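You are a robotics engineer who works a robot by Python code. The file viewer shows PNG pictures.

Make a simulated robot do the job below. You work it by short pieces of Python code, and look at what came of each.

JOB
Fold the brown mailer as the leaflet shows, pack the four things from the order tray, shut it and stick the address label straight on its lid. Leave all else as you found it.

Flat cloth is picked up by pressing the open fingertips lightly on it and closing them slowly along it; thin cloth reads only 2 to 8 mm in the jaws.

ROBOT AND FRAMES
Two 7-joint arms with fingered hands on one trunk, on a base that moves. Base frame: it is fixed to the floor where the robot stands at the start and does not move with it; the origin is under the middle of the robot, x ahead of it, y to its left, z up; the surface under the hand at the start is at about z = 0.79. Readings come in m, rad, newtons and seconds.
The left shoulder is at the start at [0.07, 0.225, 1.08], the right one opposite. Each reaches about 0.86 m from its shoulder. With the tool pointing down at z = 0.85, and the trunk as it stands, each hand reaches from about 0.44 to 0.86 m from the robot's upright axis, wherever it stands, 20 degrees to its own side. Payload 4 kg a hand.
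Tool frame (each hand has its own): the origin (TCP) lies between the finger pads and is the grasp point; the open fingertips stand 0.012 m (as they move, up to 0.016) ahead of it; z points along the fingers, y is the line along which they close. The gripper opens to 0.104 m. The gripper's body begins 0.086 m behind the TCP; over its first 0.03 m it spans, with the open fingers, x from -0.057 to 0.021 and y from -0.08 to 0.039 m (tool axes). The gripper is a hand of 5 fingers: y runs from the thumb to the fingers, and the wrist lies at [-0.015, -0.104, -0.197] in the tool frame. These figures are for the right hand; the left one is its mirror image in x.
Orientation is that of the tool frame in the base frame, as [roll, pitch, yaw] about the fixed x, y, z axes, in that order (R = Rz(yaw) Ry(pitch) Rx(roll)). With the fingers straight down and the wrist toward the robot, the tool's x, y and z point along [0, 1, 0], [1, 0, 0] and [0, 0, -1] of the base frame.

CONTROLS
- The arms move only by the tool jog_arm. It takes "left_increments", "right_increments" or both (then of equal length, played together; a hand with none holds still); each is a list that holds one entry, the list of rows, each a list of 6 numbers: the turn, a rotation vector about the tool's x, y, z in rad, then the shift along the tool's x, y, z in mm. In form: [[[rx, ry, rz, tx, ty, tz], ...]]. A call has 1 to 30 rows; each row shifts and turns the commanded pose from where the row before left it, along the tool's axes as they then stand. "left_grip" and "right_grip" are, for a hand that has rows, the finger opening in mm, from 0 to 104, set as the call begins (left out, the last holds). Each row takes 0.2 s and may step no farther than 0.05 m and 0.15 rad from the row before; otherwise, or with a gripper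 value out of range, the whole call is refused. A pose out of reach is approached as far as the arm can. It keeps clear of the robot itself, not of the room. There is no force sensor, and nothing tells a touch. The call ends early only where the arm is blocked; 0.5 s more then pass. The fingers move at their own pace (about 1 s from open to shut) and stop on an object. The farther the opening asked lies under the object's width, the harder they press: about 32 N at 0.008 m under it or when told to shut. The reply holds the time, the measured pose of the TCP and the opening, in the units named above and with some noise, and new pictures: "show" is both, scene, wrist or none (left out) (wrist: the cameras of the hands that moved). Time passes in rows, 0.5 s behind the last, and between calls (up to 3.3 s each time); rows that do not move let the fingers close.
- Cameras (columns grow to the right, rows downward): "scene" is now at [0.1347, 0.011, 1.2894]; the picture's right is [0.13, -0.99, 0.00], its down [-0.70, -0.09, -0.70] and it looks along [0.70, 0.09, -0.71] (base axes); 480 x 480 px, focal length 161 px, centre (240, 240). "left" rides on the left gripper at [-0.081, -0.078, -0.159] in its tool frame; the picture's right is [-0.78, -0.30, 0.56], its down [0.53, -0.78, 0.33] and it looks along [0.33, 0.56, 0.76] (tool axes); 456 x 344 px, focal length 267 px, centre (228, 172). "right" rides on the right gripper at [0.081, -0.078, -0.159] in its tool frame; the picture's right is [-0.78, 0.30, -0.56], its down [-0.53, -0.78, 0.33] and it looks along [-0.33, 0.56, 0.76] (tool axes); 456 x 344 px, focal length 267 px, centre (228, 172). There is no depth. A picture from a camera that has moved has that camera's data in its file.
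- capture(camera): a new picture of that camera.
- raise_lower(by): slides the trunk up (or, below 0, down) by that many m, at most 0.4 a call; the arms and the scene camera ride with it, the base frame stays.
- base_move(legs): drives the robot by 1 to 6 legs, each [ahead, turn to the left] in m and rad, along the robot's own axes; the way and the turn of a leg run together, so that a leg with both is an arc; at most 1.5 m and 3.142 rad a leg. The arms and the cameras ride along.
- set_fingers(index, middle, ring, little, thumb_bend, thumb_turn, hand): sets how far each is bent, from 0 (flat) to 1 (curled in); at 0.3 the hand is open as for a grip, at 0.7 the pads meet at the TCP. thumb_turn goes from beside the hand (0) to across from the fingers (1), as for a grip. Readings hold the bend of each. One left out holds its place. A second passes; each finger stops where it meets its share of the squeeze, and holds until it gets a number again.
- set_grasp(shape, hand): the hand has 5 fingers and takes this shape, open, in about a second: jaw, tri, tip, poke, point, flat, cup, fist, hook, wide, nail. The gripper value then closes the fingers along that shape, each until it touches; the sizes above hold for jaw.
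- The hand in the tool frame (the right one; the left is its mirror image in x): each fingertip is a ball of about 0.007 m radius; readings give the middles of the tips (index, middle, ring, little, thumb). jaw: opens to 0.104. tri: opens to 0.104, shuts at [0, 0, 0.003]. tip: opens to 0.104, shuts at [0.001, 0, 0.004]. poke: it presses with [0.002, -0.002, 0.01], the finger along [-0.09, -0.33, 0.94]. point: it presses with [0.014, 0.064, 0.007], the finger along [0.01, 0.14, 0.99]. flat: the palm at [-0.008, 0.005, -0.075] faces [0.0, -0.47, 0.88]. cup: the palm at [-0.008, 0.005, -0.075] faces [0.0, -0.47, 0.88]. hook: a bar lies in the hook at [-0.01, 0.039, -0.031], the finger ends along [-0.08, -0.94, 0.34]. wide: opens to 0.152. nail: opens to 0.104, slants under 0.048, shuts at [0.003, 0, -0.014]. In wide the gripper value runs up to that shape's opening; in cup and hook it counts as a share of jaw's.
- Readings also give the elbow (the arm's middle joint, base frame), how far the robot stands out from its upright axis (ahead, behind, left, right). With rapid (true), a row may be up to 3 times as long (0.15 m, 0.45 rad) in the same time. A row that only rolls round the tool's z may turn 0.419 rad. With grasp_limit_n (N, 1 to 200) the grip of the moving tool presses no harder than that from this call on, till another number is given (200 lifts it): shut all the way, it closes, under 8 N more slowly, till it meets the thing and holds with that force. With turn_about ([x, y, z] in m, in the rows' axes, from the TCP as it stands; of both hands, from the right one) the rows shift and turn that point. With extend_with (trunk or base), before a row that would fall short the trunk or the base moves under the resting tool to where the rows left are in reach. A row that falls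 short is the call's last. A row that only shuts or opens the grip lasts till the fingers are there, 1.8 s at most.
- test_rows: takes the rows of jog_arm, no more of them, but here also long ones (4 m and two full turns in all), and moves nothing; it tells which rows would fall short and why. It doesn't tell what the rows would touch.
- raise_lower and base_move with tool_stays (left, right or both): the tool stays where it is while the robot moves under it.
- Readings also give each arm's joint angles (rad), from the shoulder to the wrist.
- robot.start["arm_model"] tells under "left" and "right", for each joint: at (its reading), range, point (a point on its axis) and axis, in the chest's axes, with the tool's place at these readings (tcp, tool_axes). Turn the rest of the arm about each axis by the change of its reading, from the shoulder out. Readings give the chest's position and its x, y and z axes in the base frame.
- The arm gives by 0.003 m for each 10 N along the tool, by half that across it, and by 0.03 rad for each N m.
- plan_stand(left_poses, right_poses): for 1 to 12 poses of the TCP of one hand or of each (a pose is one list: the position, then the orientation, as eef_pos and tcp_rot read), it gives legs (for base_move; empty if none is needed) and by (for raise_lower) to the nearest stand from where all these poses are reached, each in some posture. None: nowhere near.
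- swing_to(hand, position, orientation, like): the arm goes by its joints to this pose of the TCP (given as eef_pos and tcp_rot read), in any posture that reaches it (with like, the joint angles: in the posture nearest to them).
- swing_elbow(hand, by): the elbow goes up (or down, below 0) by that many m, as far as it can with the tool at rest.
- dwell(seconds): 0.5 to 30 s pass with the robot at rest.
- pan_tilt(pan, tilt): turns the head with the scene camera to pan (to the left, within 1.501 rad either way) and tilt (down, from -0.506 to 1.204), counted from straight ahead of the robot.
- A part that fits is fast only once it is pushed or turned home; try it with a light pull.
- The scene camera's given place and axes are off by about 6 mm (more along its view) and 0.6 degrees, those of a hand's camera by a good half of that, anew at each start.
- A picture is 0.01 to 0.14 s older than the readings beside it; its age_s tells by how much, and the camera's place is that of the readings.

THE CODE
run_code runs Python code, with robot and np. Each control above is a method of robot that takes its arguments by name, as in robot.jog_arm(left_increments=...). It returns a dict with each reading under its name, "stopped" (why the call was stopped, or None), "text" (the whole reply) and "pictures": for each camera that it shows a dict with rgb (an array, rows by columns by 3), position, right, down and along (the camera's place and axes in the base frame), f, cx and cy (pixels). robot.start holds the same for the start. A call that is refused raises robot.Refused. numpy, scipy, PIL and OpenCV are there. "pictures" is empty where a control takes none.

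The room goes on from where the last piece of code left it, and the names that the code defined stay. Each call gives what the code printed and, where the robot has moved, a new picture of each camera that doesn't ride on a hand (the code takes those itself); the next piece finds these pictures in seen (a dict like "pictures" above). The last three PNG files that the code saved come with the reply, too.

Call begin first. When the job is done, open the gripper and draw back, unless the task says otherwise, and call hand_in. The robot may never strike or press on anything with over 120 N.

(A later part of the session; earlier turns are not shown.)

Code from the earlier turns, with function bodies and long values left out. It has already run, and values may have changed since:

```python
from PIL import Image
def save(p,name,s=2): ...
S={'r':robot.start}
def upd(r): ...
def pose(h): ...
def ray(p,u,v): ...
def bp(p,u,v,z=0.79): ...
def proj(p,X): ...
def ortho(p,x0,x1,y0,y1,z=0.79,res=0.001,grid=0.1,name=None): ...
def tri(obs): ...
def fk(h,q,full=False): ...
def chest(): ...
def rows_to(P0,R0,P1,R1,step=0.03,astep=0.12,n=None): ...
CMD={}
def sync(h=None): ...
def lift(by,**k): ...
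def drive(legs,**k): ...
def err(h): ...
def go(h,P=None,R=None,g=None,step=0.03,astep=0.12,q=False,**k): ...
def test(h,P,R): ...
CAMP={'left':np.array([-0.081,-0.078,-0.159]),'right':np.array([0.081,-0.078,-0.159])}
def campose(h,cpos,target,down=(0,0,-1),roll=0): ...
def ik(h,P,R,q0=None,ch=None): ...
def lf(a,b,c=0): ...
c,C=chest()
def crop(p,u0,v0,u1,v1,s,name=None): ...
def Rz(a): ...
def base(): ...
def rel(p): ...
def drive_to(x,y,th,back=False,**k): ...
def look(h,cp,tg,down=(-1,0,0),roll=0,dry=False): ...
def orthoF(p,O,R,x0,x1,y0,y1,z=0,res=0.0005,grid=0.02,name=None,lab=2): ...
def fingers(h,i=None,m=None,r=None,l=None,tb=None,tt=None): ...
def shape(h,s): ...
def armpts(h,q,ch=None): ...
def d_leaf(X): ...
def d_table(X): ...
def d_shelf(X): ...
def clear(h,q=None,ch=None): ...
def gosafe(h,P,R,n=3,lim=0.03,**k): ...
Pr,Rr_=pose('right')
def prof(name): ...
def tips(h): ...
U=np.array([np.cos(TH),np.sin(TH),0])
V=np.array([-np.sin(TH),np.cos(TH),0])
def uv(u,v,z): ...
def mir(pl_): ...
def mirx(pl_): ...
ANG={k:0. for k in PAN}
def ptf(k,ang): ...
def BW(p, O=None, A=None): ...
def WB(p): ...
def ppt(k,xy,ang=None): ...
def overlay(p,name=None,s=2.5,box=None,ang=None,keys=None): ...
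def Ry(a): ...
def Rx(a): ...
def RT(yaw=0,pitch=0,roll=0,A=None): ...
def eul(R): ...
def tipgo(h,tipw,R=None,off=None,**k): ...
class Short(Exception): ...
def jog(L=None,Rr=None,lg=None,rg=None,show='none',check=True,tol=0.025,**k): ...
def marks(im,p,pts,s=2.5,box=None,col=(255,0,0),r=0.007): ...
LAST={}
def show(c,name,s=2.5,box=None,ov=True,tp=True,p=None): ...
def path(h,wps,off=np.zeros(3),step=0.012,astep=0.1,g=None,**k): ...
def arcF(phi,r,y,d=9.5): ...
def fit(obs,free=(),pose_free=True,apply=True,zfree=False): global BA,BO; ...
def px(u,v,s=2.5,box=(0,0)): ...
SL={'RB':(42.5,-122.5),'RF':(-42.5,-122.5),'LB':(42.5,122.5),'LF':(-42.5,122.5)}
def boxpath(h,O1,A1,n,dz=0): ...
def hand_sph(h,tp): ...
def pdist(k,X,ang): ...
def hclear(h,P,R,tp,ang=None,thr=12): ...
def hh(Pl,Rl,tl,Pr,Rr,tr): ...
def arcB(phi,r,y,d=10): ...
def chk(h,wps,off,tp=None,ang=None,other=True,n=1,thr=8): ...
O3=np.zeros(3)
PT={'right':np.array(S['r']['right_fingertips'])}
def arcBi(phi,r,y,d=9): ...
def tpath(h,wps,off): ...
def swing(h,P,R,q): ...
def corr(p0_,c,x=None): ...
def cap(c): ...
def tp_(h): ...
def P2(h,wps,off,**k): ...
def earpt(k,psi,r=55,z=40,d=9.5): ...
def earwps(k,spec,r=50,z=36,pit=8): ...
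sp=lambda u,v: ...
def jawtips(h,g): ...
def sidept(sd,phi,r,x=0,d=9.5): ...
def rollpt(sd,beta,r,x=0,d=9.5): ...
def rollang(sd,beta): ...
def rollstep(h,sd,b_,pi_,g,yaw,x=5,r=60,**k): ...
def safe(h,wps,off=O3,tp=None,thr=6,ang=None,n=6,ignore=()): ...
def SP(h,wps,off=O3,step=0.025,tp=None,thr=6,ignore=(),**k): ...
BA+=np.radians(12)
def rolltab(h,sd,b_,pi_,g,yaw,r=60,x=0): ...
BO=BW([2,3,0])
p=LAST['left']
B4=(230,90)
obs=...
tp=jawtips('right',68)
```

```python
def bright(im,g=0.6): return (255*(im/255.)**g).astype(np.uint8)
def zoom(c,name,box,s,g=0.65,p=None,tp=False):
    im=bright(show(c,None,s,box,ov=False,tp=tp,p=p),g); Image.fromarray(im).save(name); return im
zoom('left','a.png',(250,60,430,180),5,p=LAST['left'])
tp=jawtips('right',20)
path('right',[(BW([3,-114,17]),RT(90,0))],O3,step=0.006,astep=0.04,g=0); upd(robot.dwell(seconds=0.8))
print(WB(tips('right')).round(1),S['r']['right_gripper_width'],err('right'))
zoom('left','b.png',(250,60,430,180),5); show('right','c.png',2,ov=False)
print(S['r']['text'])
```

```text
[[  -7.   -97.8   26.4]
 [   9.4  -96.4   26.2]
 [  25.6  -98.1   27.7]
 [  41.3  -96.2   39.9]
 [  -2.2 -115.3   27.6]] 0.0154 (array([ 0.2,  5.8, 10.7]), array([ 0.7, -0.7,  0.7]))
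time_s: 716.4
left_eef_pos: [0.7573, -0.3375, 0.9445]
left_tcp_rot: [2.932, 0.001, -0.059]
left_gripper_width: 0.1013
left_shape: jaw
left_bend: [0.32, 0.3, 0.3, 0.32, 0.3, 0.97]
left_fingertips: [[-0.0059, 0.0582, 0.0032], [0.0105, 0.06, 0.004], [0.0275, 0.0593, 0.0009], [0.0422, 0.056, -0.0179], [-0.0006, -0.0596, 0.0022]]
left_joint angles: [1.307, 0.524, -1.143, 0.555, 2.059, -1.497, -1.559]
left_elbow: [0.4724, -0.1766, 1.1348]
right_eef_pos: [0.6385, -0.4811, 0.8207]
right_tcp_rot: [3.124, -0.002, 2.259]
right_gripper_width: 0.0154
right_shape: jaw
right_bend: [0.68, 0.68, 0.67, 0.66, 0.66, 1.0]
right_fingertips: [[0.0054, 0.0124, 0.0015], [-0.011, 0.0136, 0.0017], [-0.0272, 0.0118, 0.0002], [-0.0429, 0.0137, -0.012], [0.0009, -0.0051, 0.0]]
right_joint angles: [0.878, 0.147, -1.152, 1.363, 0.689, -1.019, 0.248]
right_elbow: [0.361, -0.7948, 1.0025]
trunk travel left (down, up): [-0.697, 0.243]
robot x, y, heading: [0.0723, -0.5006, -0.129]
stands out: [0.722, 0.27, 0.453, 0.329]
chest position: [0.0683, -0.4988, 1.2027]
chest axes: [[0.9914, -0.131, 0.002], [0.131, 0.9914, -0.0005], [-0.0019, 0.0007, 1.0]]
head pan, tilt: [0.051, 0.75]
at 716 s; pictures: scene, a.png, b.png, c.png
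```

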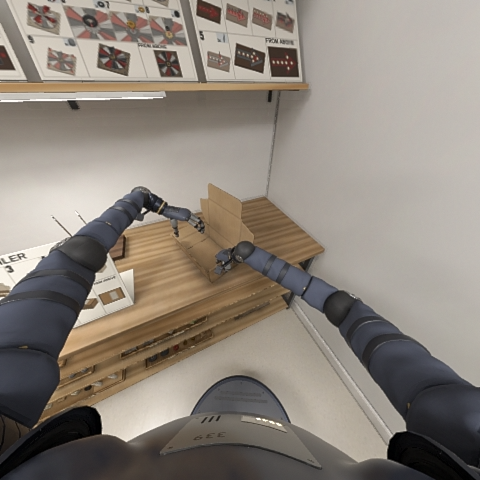

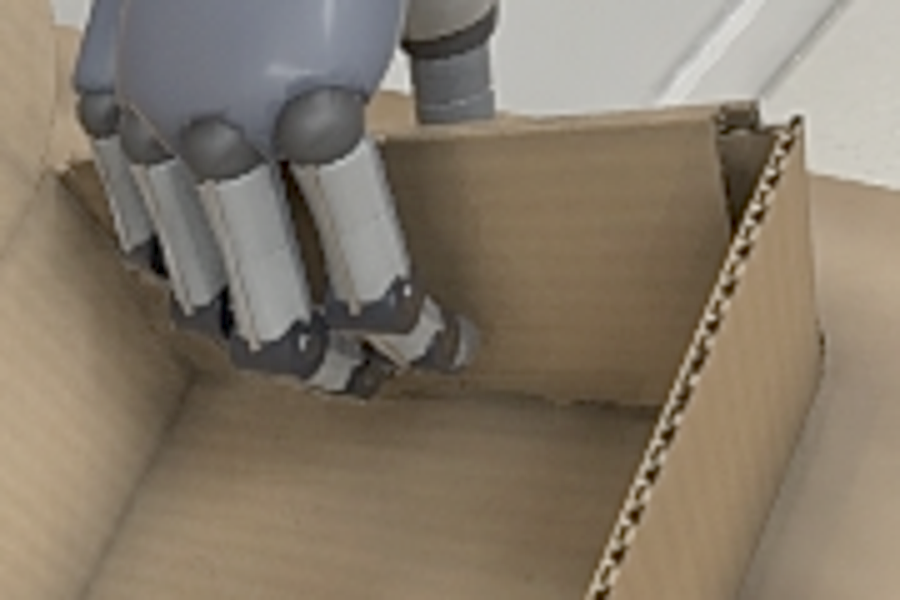

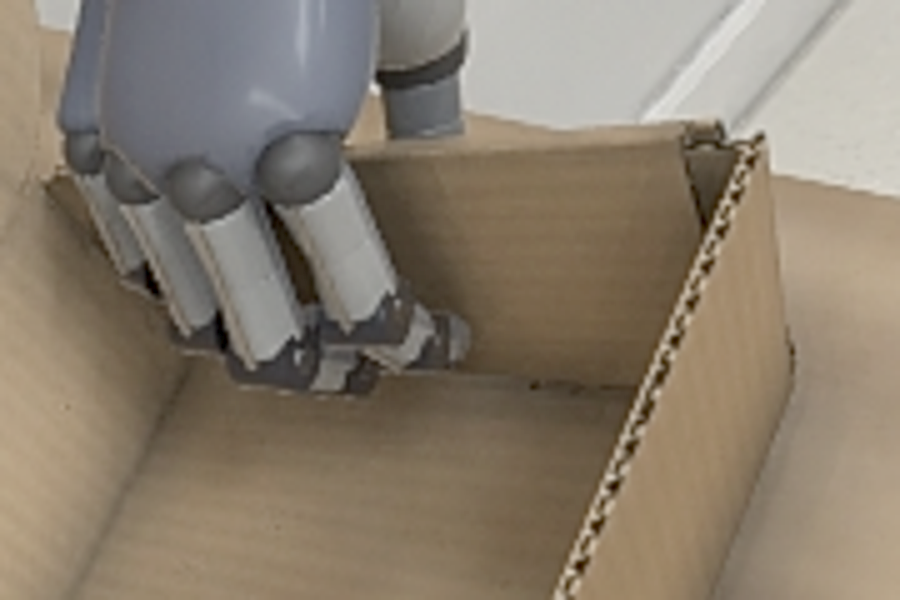

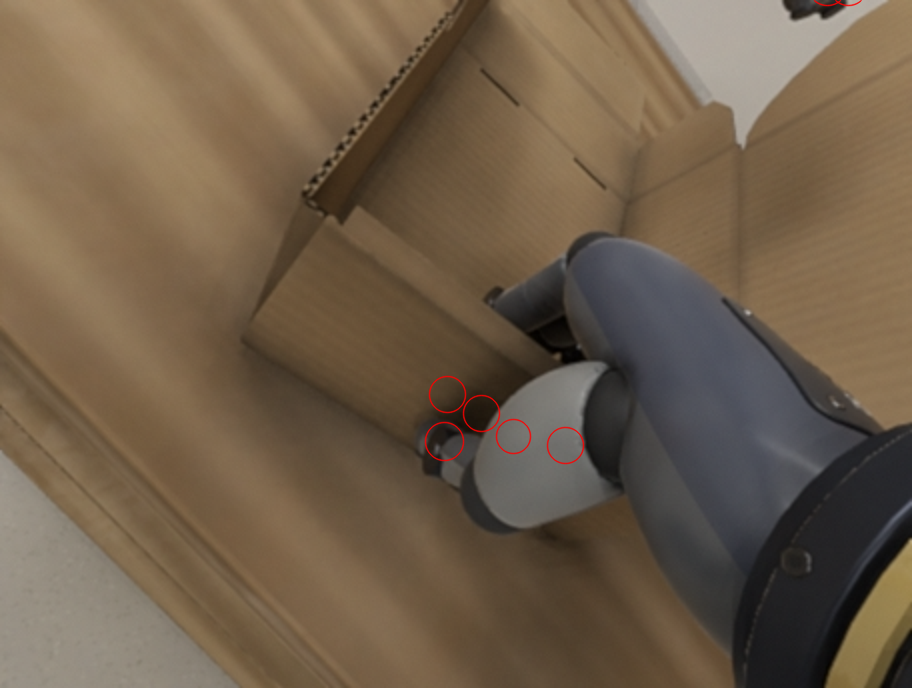

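```python
P,R=pose('right'); go('right',P,g=0,step=0.005)
go('right',g=60); upd(robot.dwell(seconds=0.6))
zoom('left','a.png',(250,60,430,180),5)
P,R=CMD['right']; go('right',P+[0,0,0.12],step=0.02)
go('right',BW([-20,-230,200]),step=0.03)
zoom('left','b.png',(250,60,430,180),5); show('left','c.png',2)
```

```text
right at [ 0.638  -0.4832  0.8211] err [-0.5 -2.1  0.4] [-0.2 -0.2  0.1] w 0.0139
right at [ 0.6382 -0.4831  0.8207] err [-0.3 -2.   0. ] [-0.3 -0.2  0. ] w 0.0595
right at [ 0.6382 -0.4825  0.9395] err [-0.3 -1.4 -1.2] [-0.3 -0.2  0. ] w 0.06
right at [ 0.5318 -0.5414  0.9939] err [-1.6  0.1  0.9] [-0.3 -0.3  0. ] w 0.06
at 723 s; pictures: scene, a.png, b.png, c.png
```

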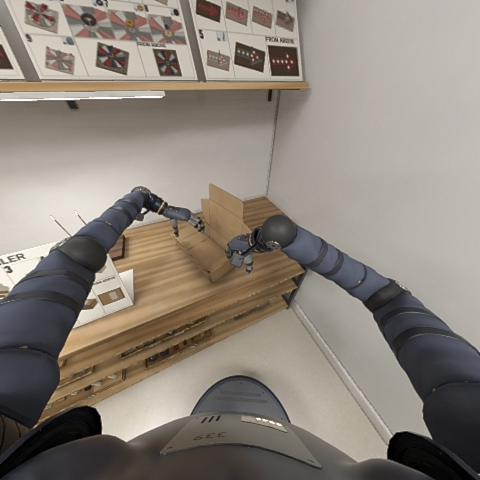

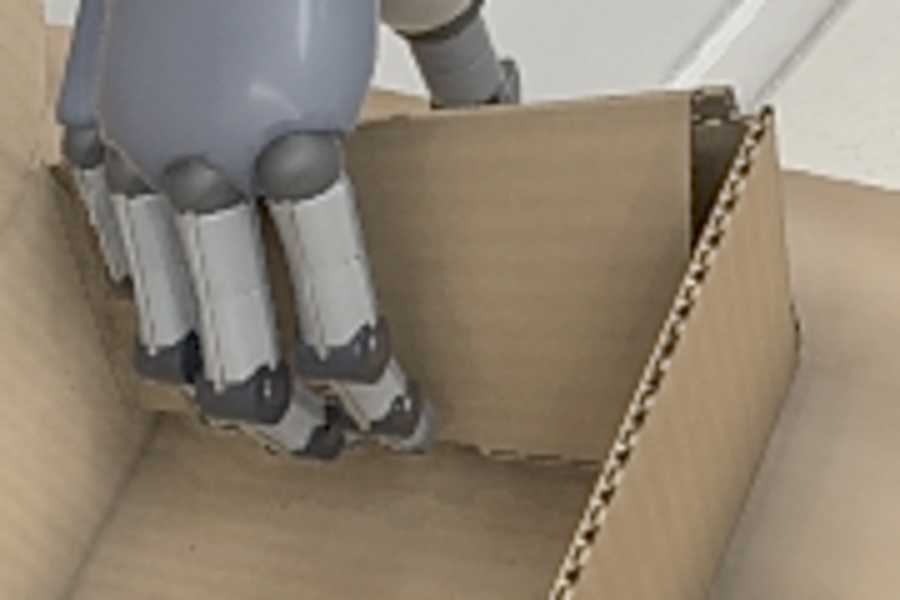

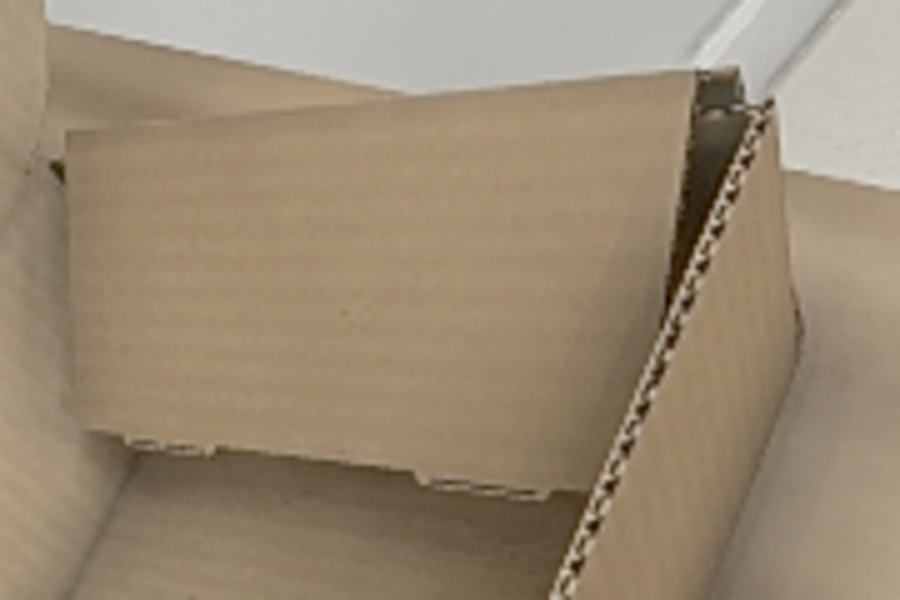

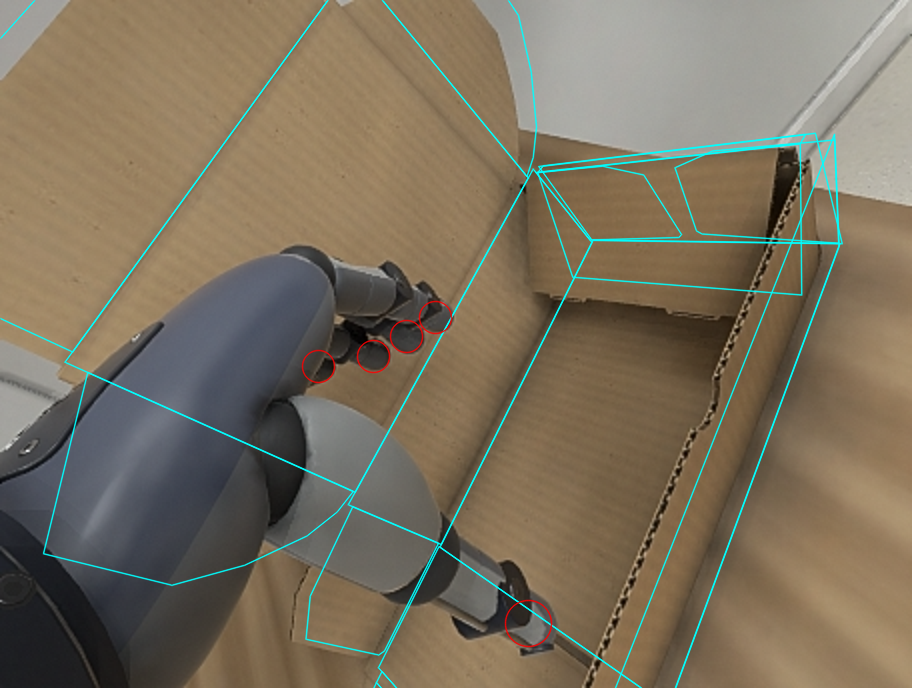

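```python
p=LAST['left']; B5=(250,60)
sv=(dict(ANG),BO.copy(),BA)
ANG.update(R=90,R1=90,R2=88)
obs=[(p,'F',(-165.5,-126),px(762,135,5,B5)),(p,'F',((-165.5,-126),(-165.5,126)),px(560,595,5,B5)),(p,'F',((-82,-126),(-82,126)),px(790,385,5,B5)),(p,'F',((-82,-126),(-82,126)),px(715,595,5,B5)),
     (p,'base',(-84,-130),px(795,355,5,B5)),
     (p,'base',((81,-128),(81,128)),px(190,360,5,B5)),(p,'base',((81,-128),(81,128)),px(60,590,5,B5)),
     (p,'R2',(-79,-218),px(682,140,5,B5)),(p,'R2',(79,-218),px(50,183,5,B5))]
fit(obs,free=('F','R'))
for u,v in [(190,358),(450,375),(535,385),(600,388),(640,388)]:
    print(WB(bp(p,*px(u,v,5,B5),z=0.793)).round(1))
print('cam',WB(p['position']))
ANG.update(sv[0]); BO,BA=sv[1],sv[2]
```

```text
shift [19.2  5.9 -0.5 -0. ] {'F': np.float64(84.0), 'R': np.float64(88.8)} res [-0.6 -2.4  0.5 -0.7 -1.9  1.5  3.2 -0.6  1.7 -0.1  0.3  0.5 -0.2]
[  80.2 -123.4    0. ]
[  -4.8 -123.2    0. ]
[ -27.8 -121.8    0. ]
[ -43.4 -122.2    0. ]
[ -52.3 -122.9    0. ]
cam [-180.9642   66.0922  288.8   ]
at 723 s; pictures: none, as the robot has not moved
```

```python
ANG.update(R=90,R1=30,R2=104,F=84)
obs=[(p,'F',(-165.5,-126),px(772,103,5,B5)),(p,'F',((-165.5,-126),(-165.5,126)),px(552,595,5,B5)),(p,'F',((-82,-126),(-82,126)),px(795,365,5,B5)),(p,'F',((-82,-126),(-82,126)),px(712,595,5,B5)),
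     (p,'base',(-84,-130),px(802,328,5,B5)),
     (p,'base',((81,-128),(81,128)),px(135,455,5,B5)),(p,'base',((81,-128),(81,128)),px(65,595,5,B5)),
     (p,'R2',(-79,-218),px(695,70,5,B5)),(p,'R2',(79,-218),px(67,132,5,B5)),(p,'R2',(76,-301),px(77,428,5,B5)),(p,'R2',(-27,-304),px(418,482,5,B5)),(p,'R2',(-58,-304),px(547,497,5,B5))]
fit(obs,free=('F','R1','R2'))
for X,pi_ in [([-95,-40,45],25),([-90,-40,50],20),([-100,-40,45],30)]:
    R=RT(0,pi_); P=BW(X); q,e1,e2=ik('left',P,R)
    print(X,WB(P+R@CAMP['left']).round(),hclear('left',P,R,tp_('left'),thr=25),e1,e2,min(clear('left',q).items(),key=lambda x:x[1][0]),hh(P,R,tp_('left'),*pose('right'),tp_('right')))
```

```text
shift [13.6  0.2 -0.9  0. ] {'F': np.float64(84.2), 'R1': np.float64(6.4), 'R2': np.float64(127.8)} res [-0.5 -2.4  0.5 -0.3 -1.9  2.   3.2  0.3 -0.1 -0.2 -1.  -1.5 -0.8  0.7  0.1 -0.7  0.3  0.7  1. ]
[-95, -40, 45] [-233. -121.  156.] {'F': (16, 'idx'), 'table': (14, 'thumb')} 1.4270938316286419e-05 0.0001511712574982281 ('leaf', (0.079, 'fore')) (168, 'idx', 'idx')
[-90, -40, 50] [-218. -121.  173.] {'table': (24, 'thumb')} 1.79151078649038e-05 0.00019615178251526123 ('table', (0.088, 'hand')) (162, 'idx', 'idx')
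[-100, -40, 45] [-247. -121.  144.] {'F': (10, 'idx'), 'table': (9, 'thumb')} 1.0141156715917e-05 8.28294627289965e-05 ('leaf', (0.07, 'fore')) (173, 'idx', 'idx')
at 723 s; pictures: none, as the robot has not moved
```

```python
SP('left',[(BW([-90,-20,150]),RT(0,20)),(BW([-90,-40,52]),RT(0,20))],O3,step=0.025)
upd(robot.dwell(seconds=0.4))
show('left','b.png',2); p=LAST['left']; pF=p
c=proj(p,BW([-80,-120,75])); print(c)
u,v=int(c[0]),int(c[1]); BX=(max(0,u-60),max(0,v-50),min(456,u+60),min(344,v+50)); print(BX)
zoom('left','a.png',BX,8,p=p)
```

```text
Traceback (most recent call last):
  File "code115", line 2, in <module>
    upd(robot.dwell(seconds=0.4))
        ~~~~~~~~~~~^^^^^^^^^^^^^
Refused: 0.4 is not a number from 0.5 to 30
at 726 s; pictures: scene
```

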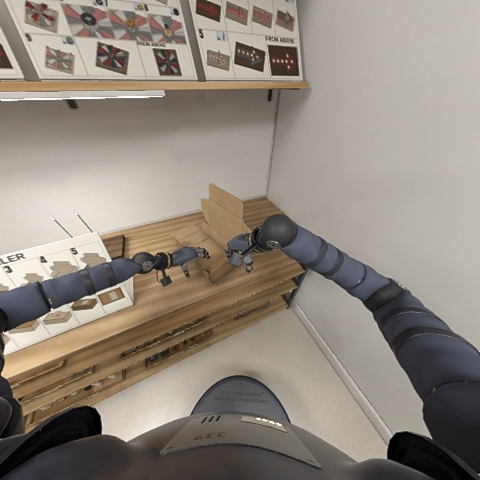

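```python
show('left','b.png',2); p=LAST['left']; pF=p
c=proj(p,BW([-80,-120,75])); print(c)
u,v=int(c[0]),int(c[1]); BX=(max(0,u-60),max(0,v-50),min(456,u+60),min(344,v+50)); print(BX)
zoom('left','a.png',BX,8,p=p)
```

```text
[303.0966 131.2007]
(243, 81, 363, 181)
at 726 s; pictures: b.png, a.png
```

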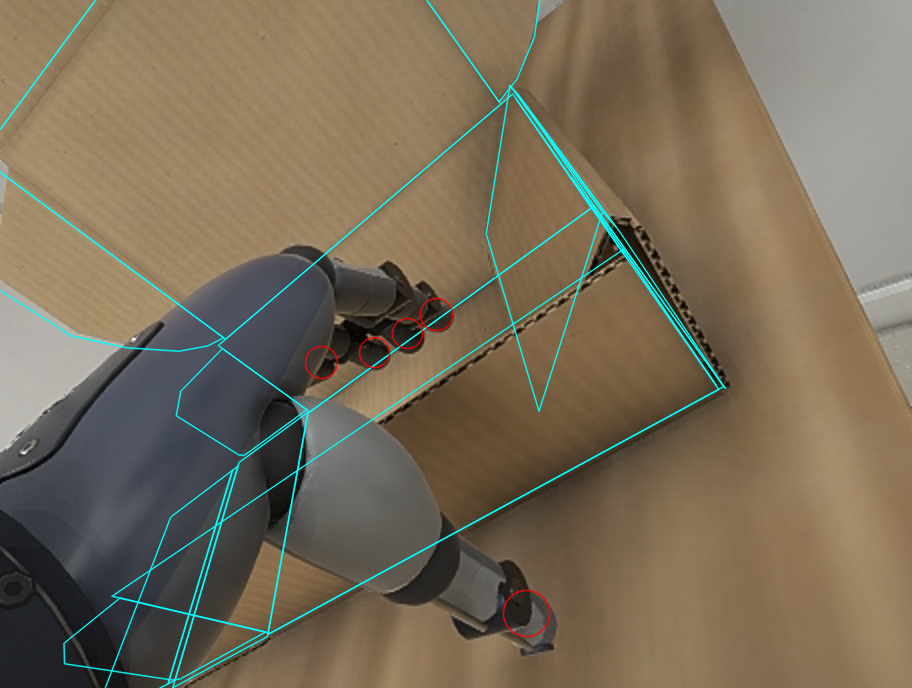

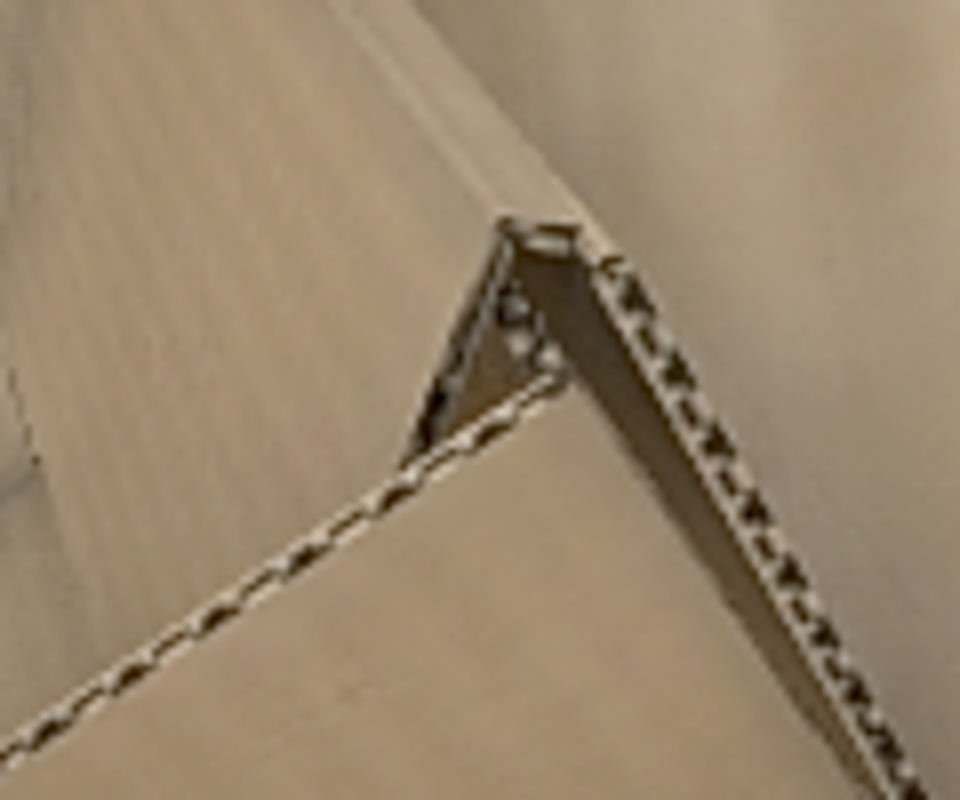

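```python
def endview(p,x=-79,name='a.png',y0=-0.15,y1=-0.085,z0=0.05,z1=0.105,res=0.00008):
    Rm=Rz(BA)@np.array([[0,0,1],[0,1,0],[-1,0,0]]).T
    im=orthoF(p,BW([x,0,0]),Rm,z0,z1,y0,y1,res=res,grid=0.005,lab=2); im=bright(im,0.7); Image.fromarray(im).save(name)
endview(pF)
```

```text
at 726 s; pictures: a.png
```

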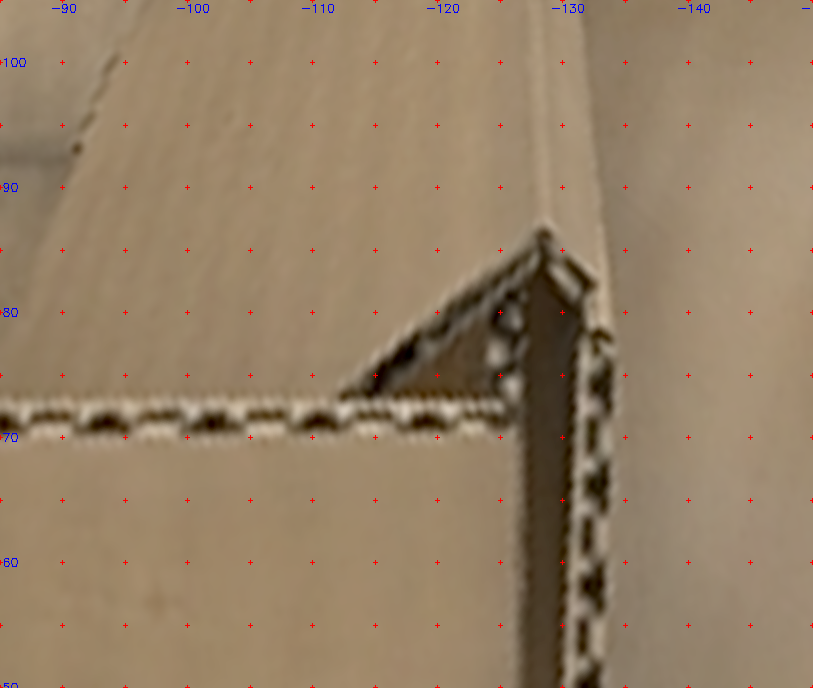

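```python
ANG.update(R=87,R1=41,R2=90)
print(PT)
tpl=np.array(PT['left']) if isinstance(PT,dict) else PT
Pr,Rr_=BW([12,-120,28]),RT(90,0)
for yaw,pi_ in [(0,15),(0,25),(-20,20),(-30,25),(-45,25)]:
    R=RT(yaw,pi_); P=BW([-60,-124,88])-R@tpl[0]; q,e1,e2=ik('left',P,R)
    print(yaw,pi_,WB(P+R@CAMP['left']).round(),hclear('left',P,R,tpl,thr=15),round(e1,3),round(e2,2),min(clear('left',q).items(),key=lambda x:x[1][0]),hh(P,R,tpl,Pr,Rr_,jawtips('right',8)))
```

```text
{'right': array([[ 0.014 ,  0.0635,  0.0002],
       [-0.0093, -0.0073, -0.0573],
       [-0.025 , -0.0098, -0.063 ],
       [-0.0366, -0.0093, -0.0672],
       [ 0.0184,  0.0309, -0.0271]])}
Traceback (most recent call last):
  File "code118", line 3, in <module>
    tpl=np.array(PT['left']) if isinstance(PT,dict) else PT
                 ~~^^^^^^^^
KeyError: 'left'
at 726 s; pictures: none, as the robot has not moved
```

```python
PT['left']=PT['right']*[-1,1,1]; tpl=PT['left']
Pr,Rr_=BW([12,-120,28]),RT(90,0)
for yaw,pi_ in [(0,0),(0,15),(0,25),(-20,20),(-30,25),(-45,25),(-30,10)]:
    R=RT(yaw,pi_); P=BW([-60,-124,88])-R@tpl[0]; q,e1,e2=ik('left',P,R)
    print(yaw,pi_,WB(P+R@CAMP['left']).round(),hclear('left',P,R,tpl,thr=15),round(e1,3),round(e2,2),min(clear('left',q).items(),key=lambda x:x[1][0]),hh(P,R,tpl,Pr,Rr_,jawtips('right',8)))
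```

```text
0 0 [-201. -191.  247.] {'FR': (0, 'idx'), 'R': (3, 'idx'), 'R1': (-3, 'idx'), 'R2': (-8, 'idx')} 0.0 0.0 ('table', (0.136, 'hand')) (49, 'idx', 'thumb')
0 15 [-238. -191.  205.] {'FR': (0, 'idx'), 'R': (3, 'idx'), 'R1': (-3, 'idx'), 'R2': (-8, 'idx')} 0.0 0.0 ('table', (0.113, 'hand')) (49, 'idx', 'thumb')
0 25 [-256. -191.  172.] {'F': (10, 'thumb'), 'FR': (0, 'idx'), 'R': (3, 'idx'), 'R1': (-3, 'idx'), 'R2': (-8, 'idx')} 0.0 0.0 ('table', (0.095, 'hand')) (49, 'idx', 'thumb')
-20 20 [-259. -123.  189.] {'F': (12, 'thumb'), 'FR': (0, 'idx'), 'R': (3, 'idx'), 'R1': (-3, 'idx'), 'R2': (-8, 'idx')} 0.0 0.0 ('leaf', (0.089, 'fore')) (49, 'idx', 'thumb')
-30 25 [-263.  -84.  172.] {'F': (9, 'thumb'), 'FR': (0, 'idx'), 'R': (3, 'idx'), 'R1': (-3, 'idx'), 'R2': (-8, 'idx')} 0.0 0.0 ('leaf', (0.059, 'fore')) (49, 'idx', 'thumb')
-45 25 [-246.  -33.  172.] {'F': (8, 'thumb'), 'FR': (0, 'idx'), 'R': (3, 'idx'), 'R1': (-3, 'idx'), 'R2': (-8, 'idx')} 0.0 0.0 ('leaf', (0.048, 'fore')) (49, 'idx', 'thumb')
-30 10 [-238.  -99.  220.] {'FR': (0, 'idx'), 'R': (3, 'idx'), 'R1': (-3, 'idx'), 'R2': (-8, 'idx')} 0.0 0.0 ('leaf', (0.095, 'fore')) (49, 'idx', 'thumb')
at 726 s; pictures: none, as the robot has not moved
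```

```python
SP('left',[(BW([-95,-30,170]),RT(-10,15))],O3,step=0.025)
shape('left','point'); upd(robot.dwell(seconds=0.8)); print(tp_('left'))
PT['left']=tp_('left'); tpl=PT['left']
SP('left',[(BW([-75,-100,150]),RT(-25,8))],tpl[0],step=0.025)
tp=jawtips('right',60)
SP('right',[(BW([12,-72,135]),RT(90,8)),(BW([12,-72,75]),RT(90,8))],tp[1],step=0.025,tp=tp,thr=0,ignore=('R2',))
for b_,pi_,g in [(-45,8,50),(-55,6,42),(-66,4,32)]:
    rollstep('right','R',b_,pi_,g,90,x=14,r=62)
    if err('right')[0][2]>6: break
path('right',[(BW([24,-113,30]),RT(90,0))],O3,step=0.006,astep=0.04,g=0); upd(robot.dwell(seconds=0.6))
print(WB(tips('right')).round(1),S['r']['right_gripper_width'],err('right'))
show('left','b.png',2); pF=LAST['left']; show('right','c.png',2)
```

```text
[[-0.0133  0.0592  0.0028]
 [ 0.0099 -0.007  -0.0584]
 [ 0.0251 -0.0085 -0.0625]
 [ 0.0378 -0.0101 -0.0672]
 [-0.0171  0.0299 -0.0271]]
-45 [[  14.  -71.   50.]
 [   3. -136.   42.]] (array([ 0.6, -0.7,  1.5]), array([-0.3, -0. , -0.1])) 0.05
-55 [[  15.  -83.   41.]
 [   3. -125.   39.]] (array([ 1. , -2.2,  2.1]), array([-0.2, -0.2,  0. ])) 0.034
-66 [[  15.  -88.   31.]
 [   4. -127.   29.]] (array([ 1.2,  0. , -1.3]), array([-0.4, -0.2,  0.1])) 0.0275
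[[  18.4 -100.8   27.3]
 [  33.   -99.8   27.8]
 [  50.3  -99.8   30.5]
 [  65.5 -101.6   43.2]
 [  23.2 -118.    31. ]] 0.0128 (array([-0.4,  0.1,  0.3]), array([ 0.2, -0.1,  0. ]))
at 739 s; pictures: scene, b.png, c.png
```

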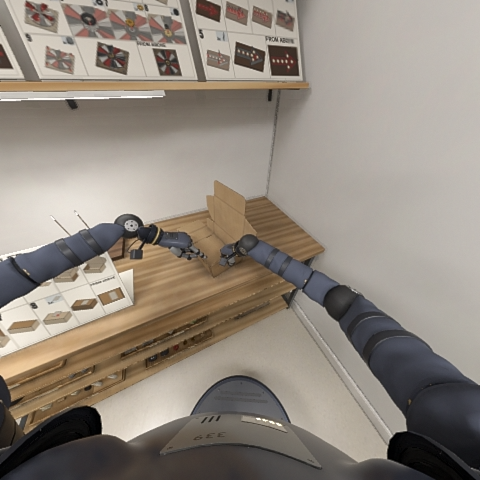

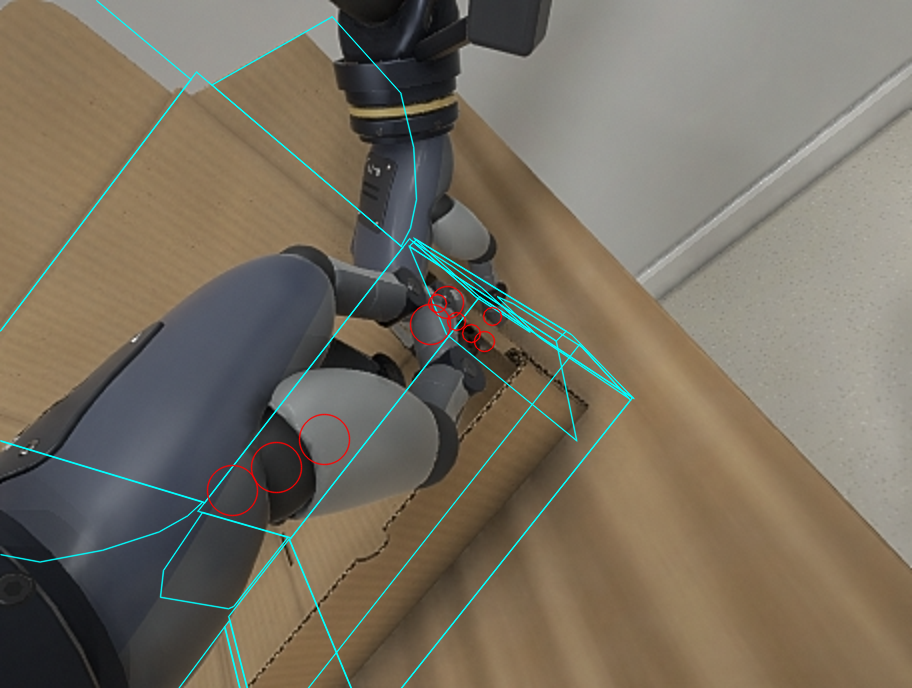

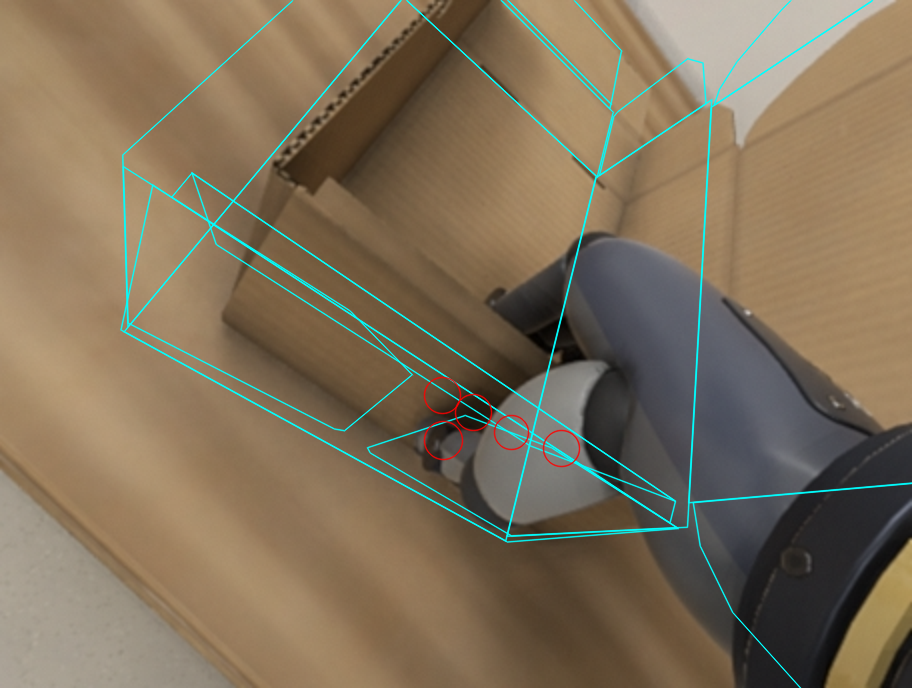

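```python
p=pF; pr=LAST['right']
ANG.update(R=90,R1=66,R2=114)
obs=[(p,'base',(-84,-129),px(588,405,2)),(p,'F',(-165.5,-126),px(524,362,2)),(p,'F',((-82,-126),(-82,126)),px(350,680,2)),(p,'F',((-165.5,-126),(-165.5,126)),px(255,680,2)),(p,'F',(-159,0),px(378,558,2)),
     (p,'lid',(326,-118),px(188,92,2)),
     (pr,'base',(-84,-129),px(223,320,2)),(pr,'F',(-165.5,-126),px(275,163,2)),(pr,'R1',(-79,-218),px(330,177,2)),(pr,'base',(42.5,122.5),px(590,172,2))]
fit(obs,free=('F','B','R'))
show('left','b.png',2,p=p); endview(p,res=0.0001,y0=-0.16,y1=-0.08,z0=0.04,z1=0.11)
print(WB(tips('right')).round(1))
```

```text
shift [ 31.5 -12.3  -2.7   0. ] {'F': np.float64(82.9), 'B': np.float64(95.1), 'R': np.float64(90.2)} res [-1.1  0.4 -0.2 -1.  -1.6 -1.  -1.5 -6.1 -2.   2.1 -2.1 -0.5 -2.1 -1.7  1.1  0.9  1.7 -4.5]
[[  -5.  -118.5   27.3]
 [   9.5 -116.8   27.8]
 [  26.8 -115.9   30.5]
 [  42.1 -116.9   43.2]
 [   0.6 -135.4   31. ]]
at 739 s; pictures: b.png, a.png
```

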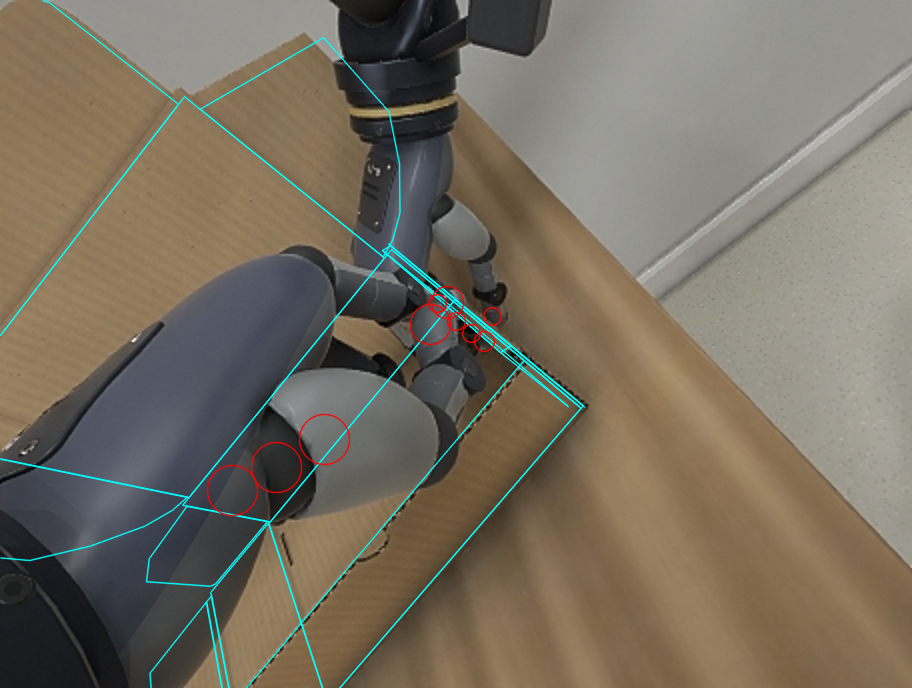

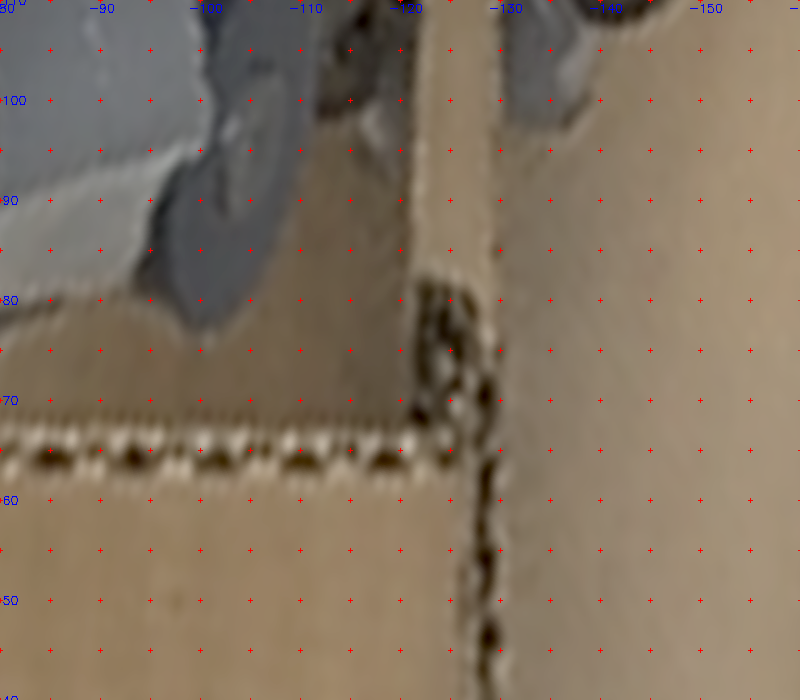

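```python
ANG.update(R1=77,R2=103,B=89)
SP('left',[(BW([-55,-124,115]),RT(-25,8)),(BW([-55,-124,96]),RT(-25,8))],tpl[0],step=0.012,thr=0)
print(WB(tips('left')).round(1)[[0,4]],err('left'))
show('left','b.png',2); zoom('left','a.png',(170,110,330,250),6,p=LAST['left']); show('right','c.png',2)
```

```text
[[ -51.9 -125.4   94.1]
 [ -83.6 -114.8  119.6]] (array([ 0.7, -3.3, -1.9]), array([-0.1, -0. , -0.1]))
at 741 s; pictures: scene, b.png, a.png, c.png
```

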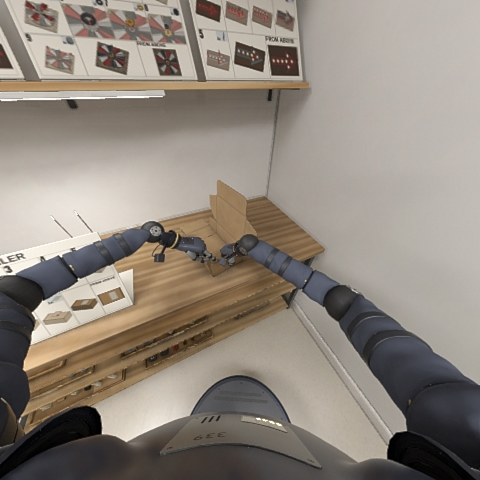

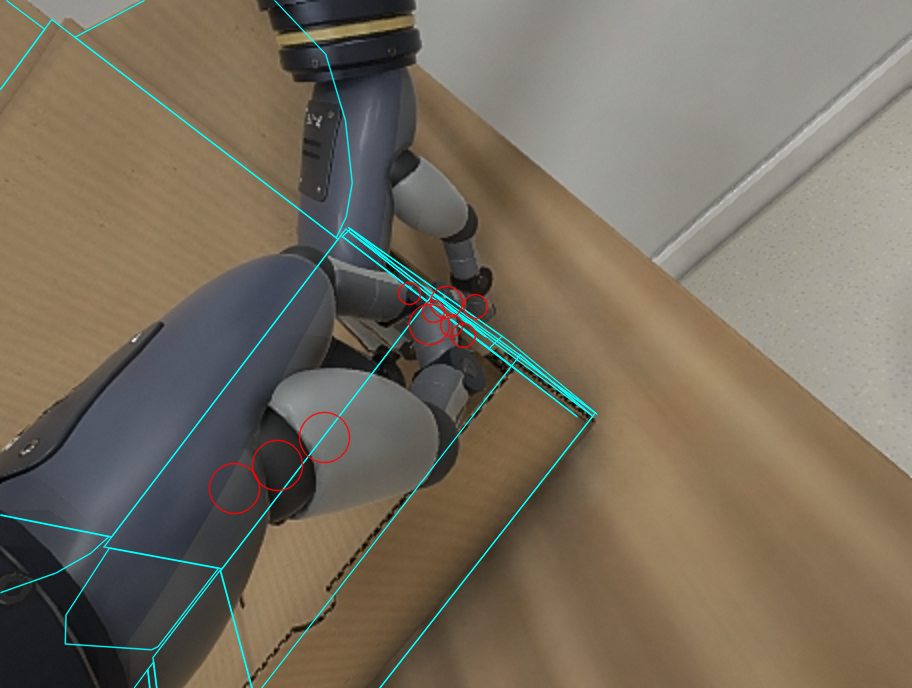

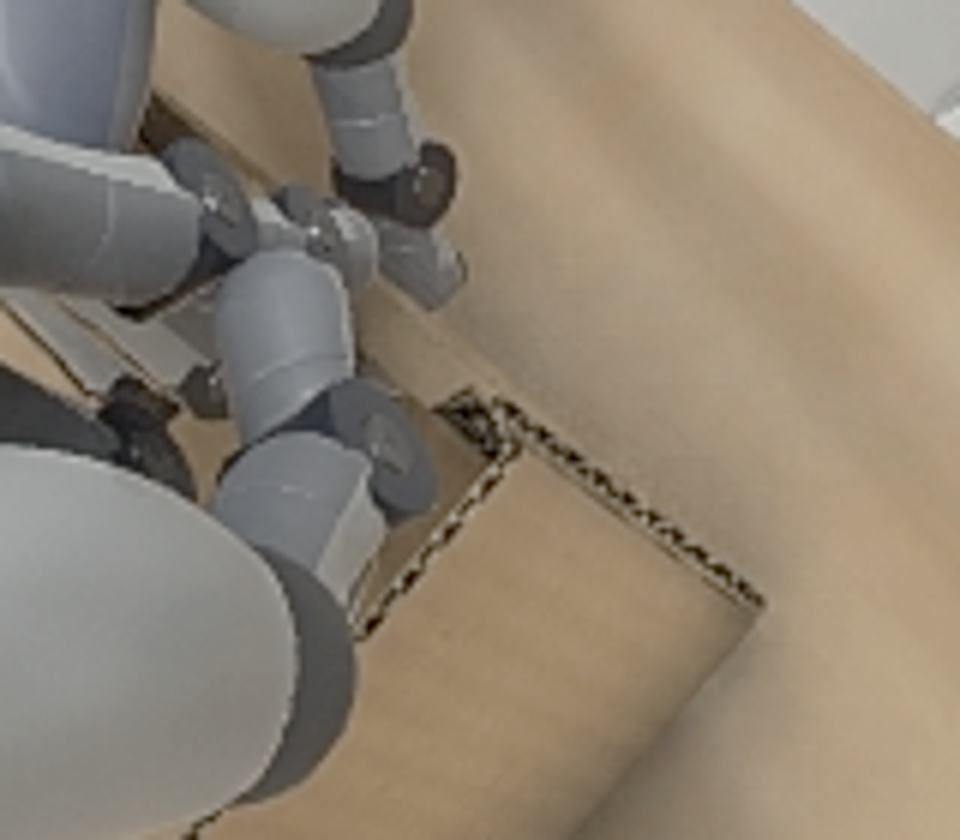

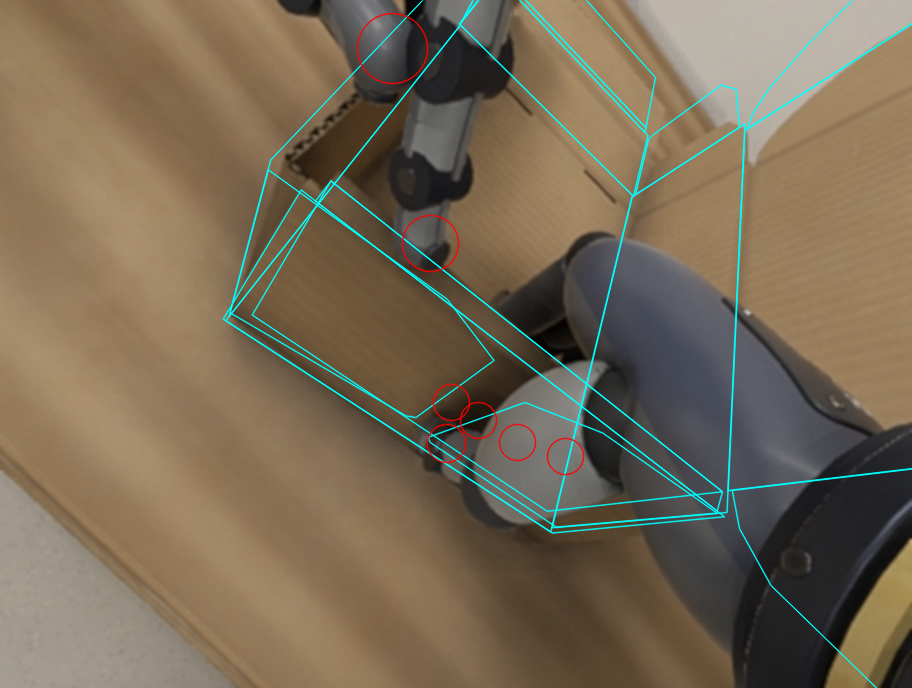

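```python
for z in (88,82):
    P2('left',[(BW([-55,-121.5,z]),RT(-25,8))],tpl[0],step=0.004)
    print(z,WB(tips('left')).round(1)[0],err('left'),tp_('left')[0],S['r']['right_gripper_width'],err('right'))
zoom('left','a.png',(170,110,330,250),6); show('right','c.png',2)
```

```text
88 [ -52.6 -126.2   92.3] (array([-0.7, -2.3,  2. ]), array([-0.3, -0. , -0.3])) [-0.0151  0.0617  0.0011] 0.0116 (array([ 0.6, -2. , -0.6]), array([ 0.1, -0.1, -0.3]))
82 [ -47.9 -127.8   87.9] (array([-0.4, -3.9,  1.1]), array([-0.7, -0.2, -0.2])) [-0.0147  0.0653 -0.0005] 0.0115 (array([ 0.7, -1.2, -0.1]), array([ 0.1, -0.1, -0.1]))
at 743 s; pictures: scene, a.png, c.png
```

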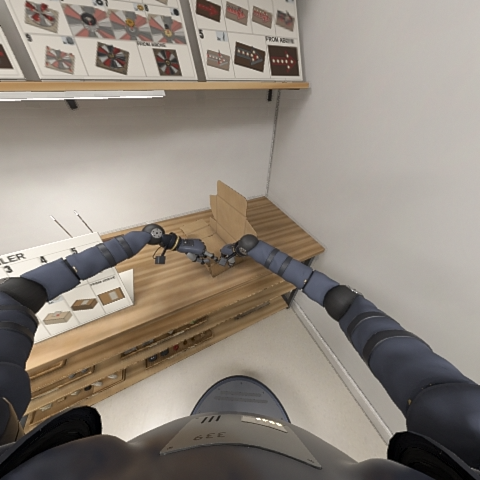

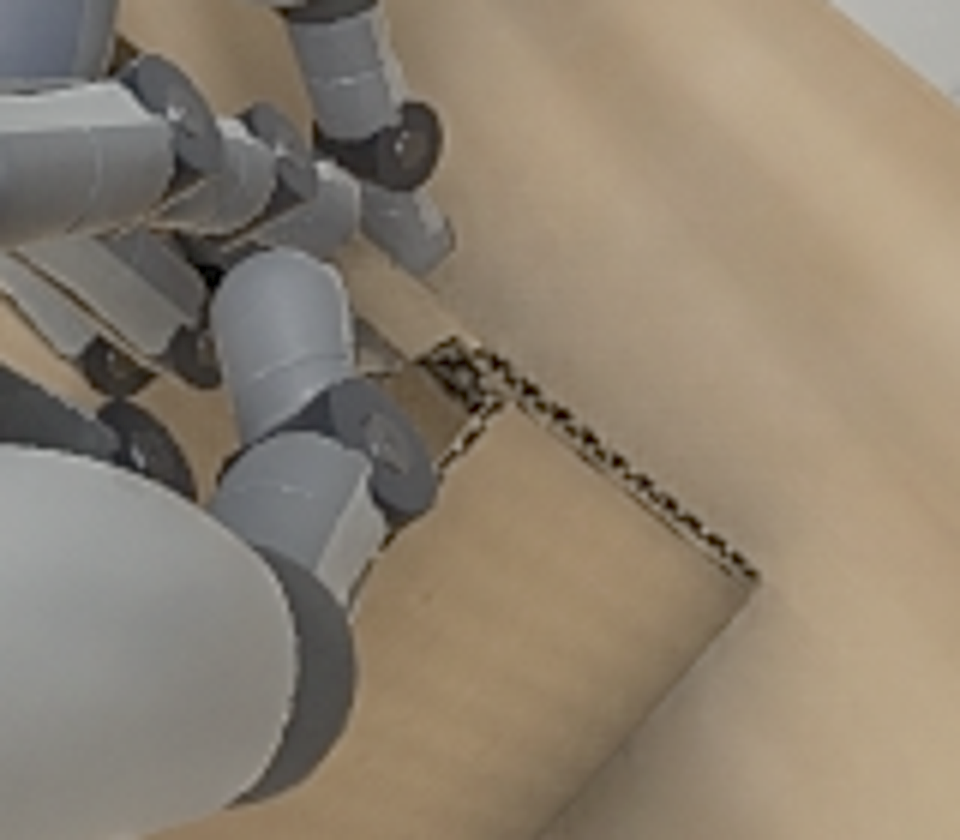

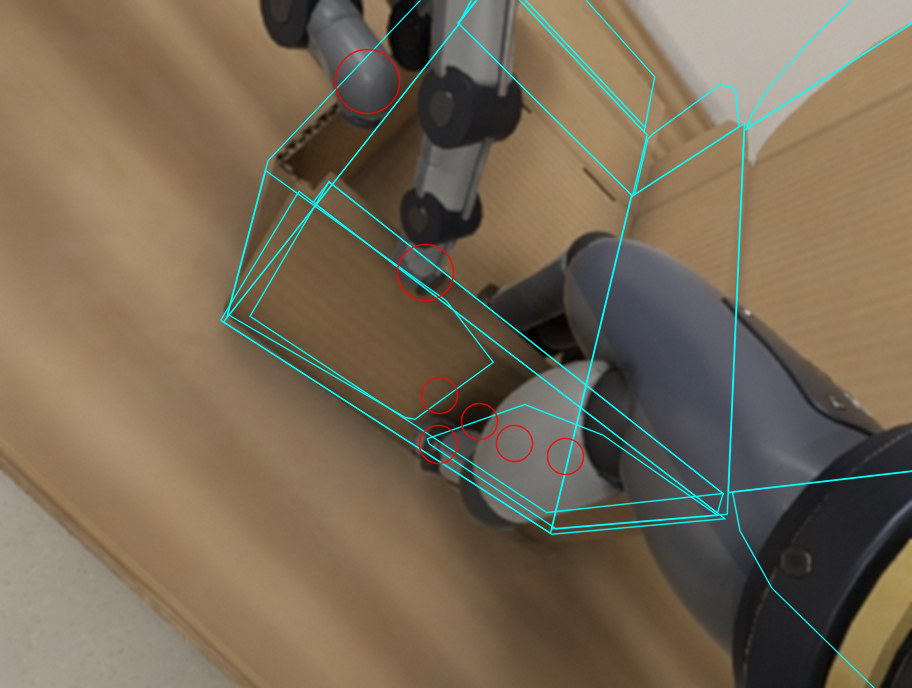

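```python
P2('left',[(BW([-58,-121.5,130]),RT(-25,8))],tpl[0],step=0.015)
go('left',BW([-85,-115,150]),RT(-20,15))
shape('left','poke'); upd(robot.dwell(seconds=0.8)); POKE={'left':tp_('left')}; tpk=POKE['left']; print(tpk)
for yaw,pi_ in [(0,19),(-20,19),(-10,25)]:
    R=RT(yaw,pi_); P=BW([-60,-122,88])-R@tpk[0]; q,e1,e2=ik('left',P,R)
    print(yaw,pi_,WB(P+R@CAMP['left']).round(),hclear('left',P,R,tpk,thr=15),round(e1,3),round(e2,2),min(clear('left',q).items(),key=lambda x:x[1][0]),hh(P,R,tpk,*pose('right'),tp_('right')))
show('left','b.png',2); show('right','c.png',2)
```

```text
left at [ 0.6279 -0.4236  0.9437] err [ 0.4 -1.6  0.7] [-0.1 -0.1 -0.1] w 0.0962
[[-0.001   0.0012  0.0024]
 [ 0.0101 -0.0043 -0.0466]
 [ 0.0251 -0.0068 -0.0553]
 [ 0.037  -0.0075 -0.0619]
 [-0.006  -0.0031 -0.0413]]
0 19 [-187. -202.  215.] {'FR': (0, 'idx'), 'R': (0, 'idx'), 'R1': (-6, 'idx'), 'R2': (-4, 'idx')} 0.0 0.0 ('table', (0.128, 'hand')) (12, 'mid', 'palm')
-20 19 [-207. -154.  215.] {'FR': (0, 'idx'), 'R': (0, 'idx'), 'R1': (-6, 'idx'), 'R2': (-4, 'idx')} 0.0 0.0 ('leaf', (0.111, 'fore')) (10, 'mid', 'palm')
-10 25 [-212. -176.  201.] {'FR': (0, 'idx'), 'R': (0, 'idx'), 'R1': (-6, 'idx'), 'R2': (-4, 'idx')} 0.0 0.0 ('leaf', (0.117, 'fore')) (16, 'mid', 'palm')
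at 747 s; pictures: scene, b.png, c.png
```

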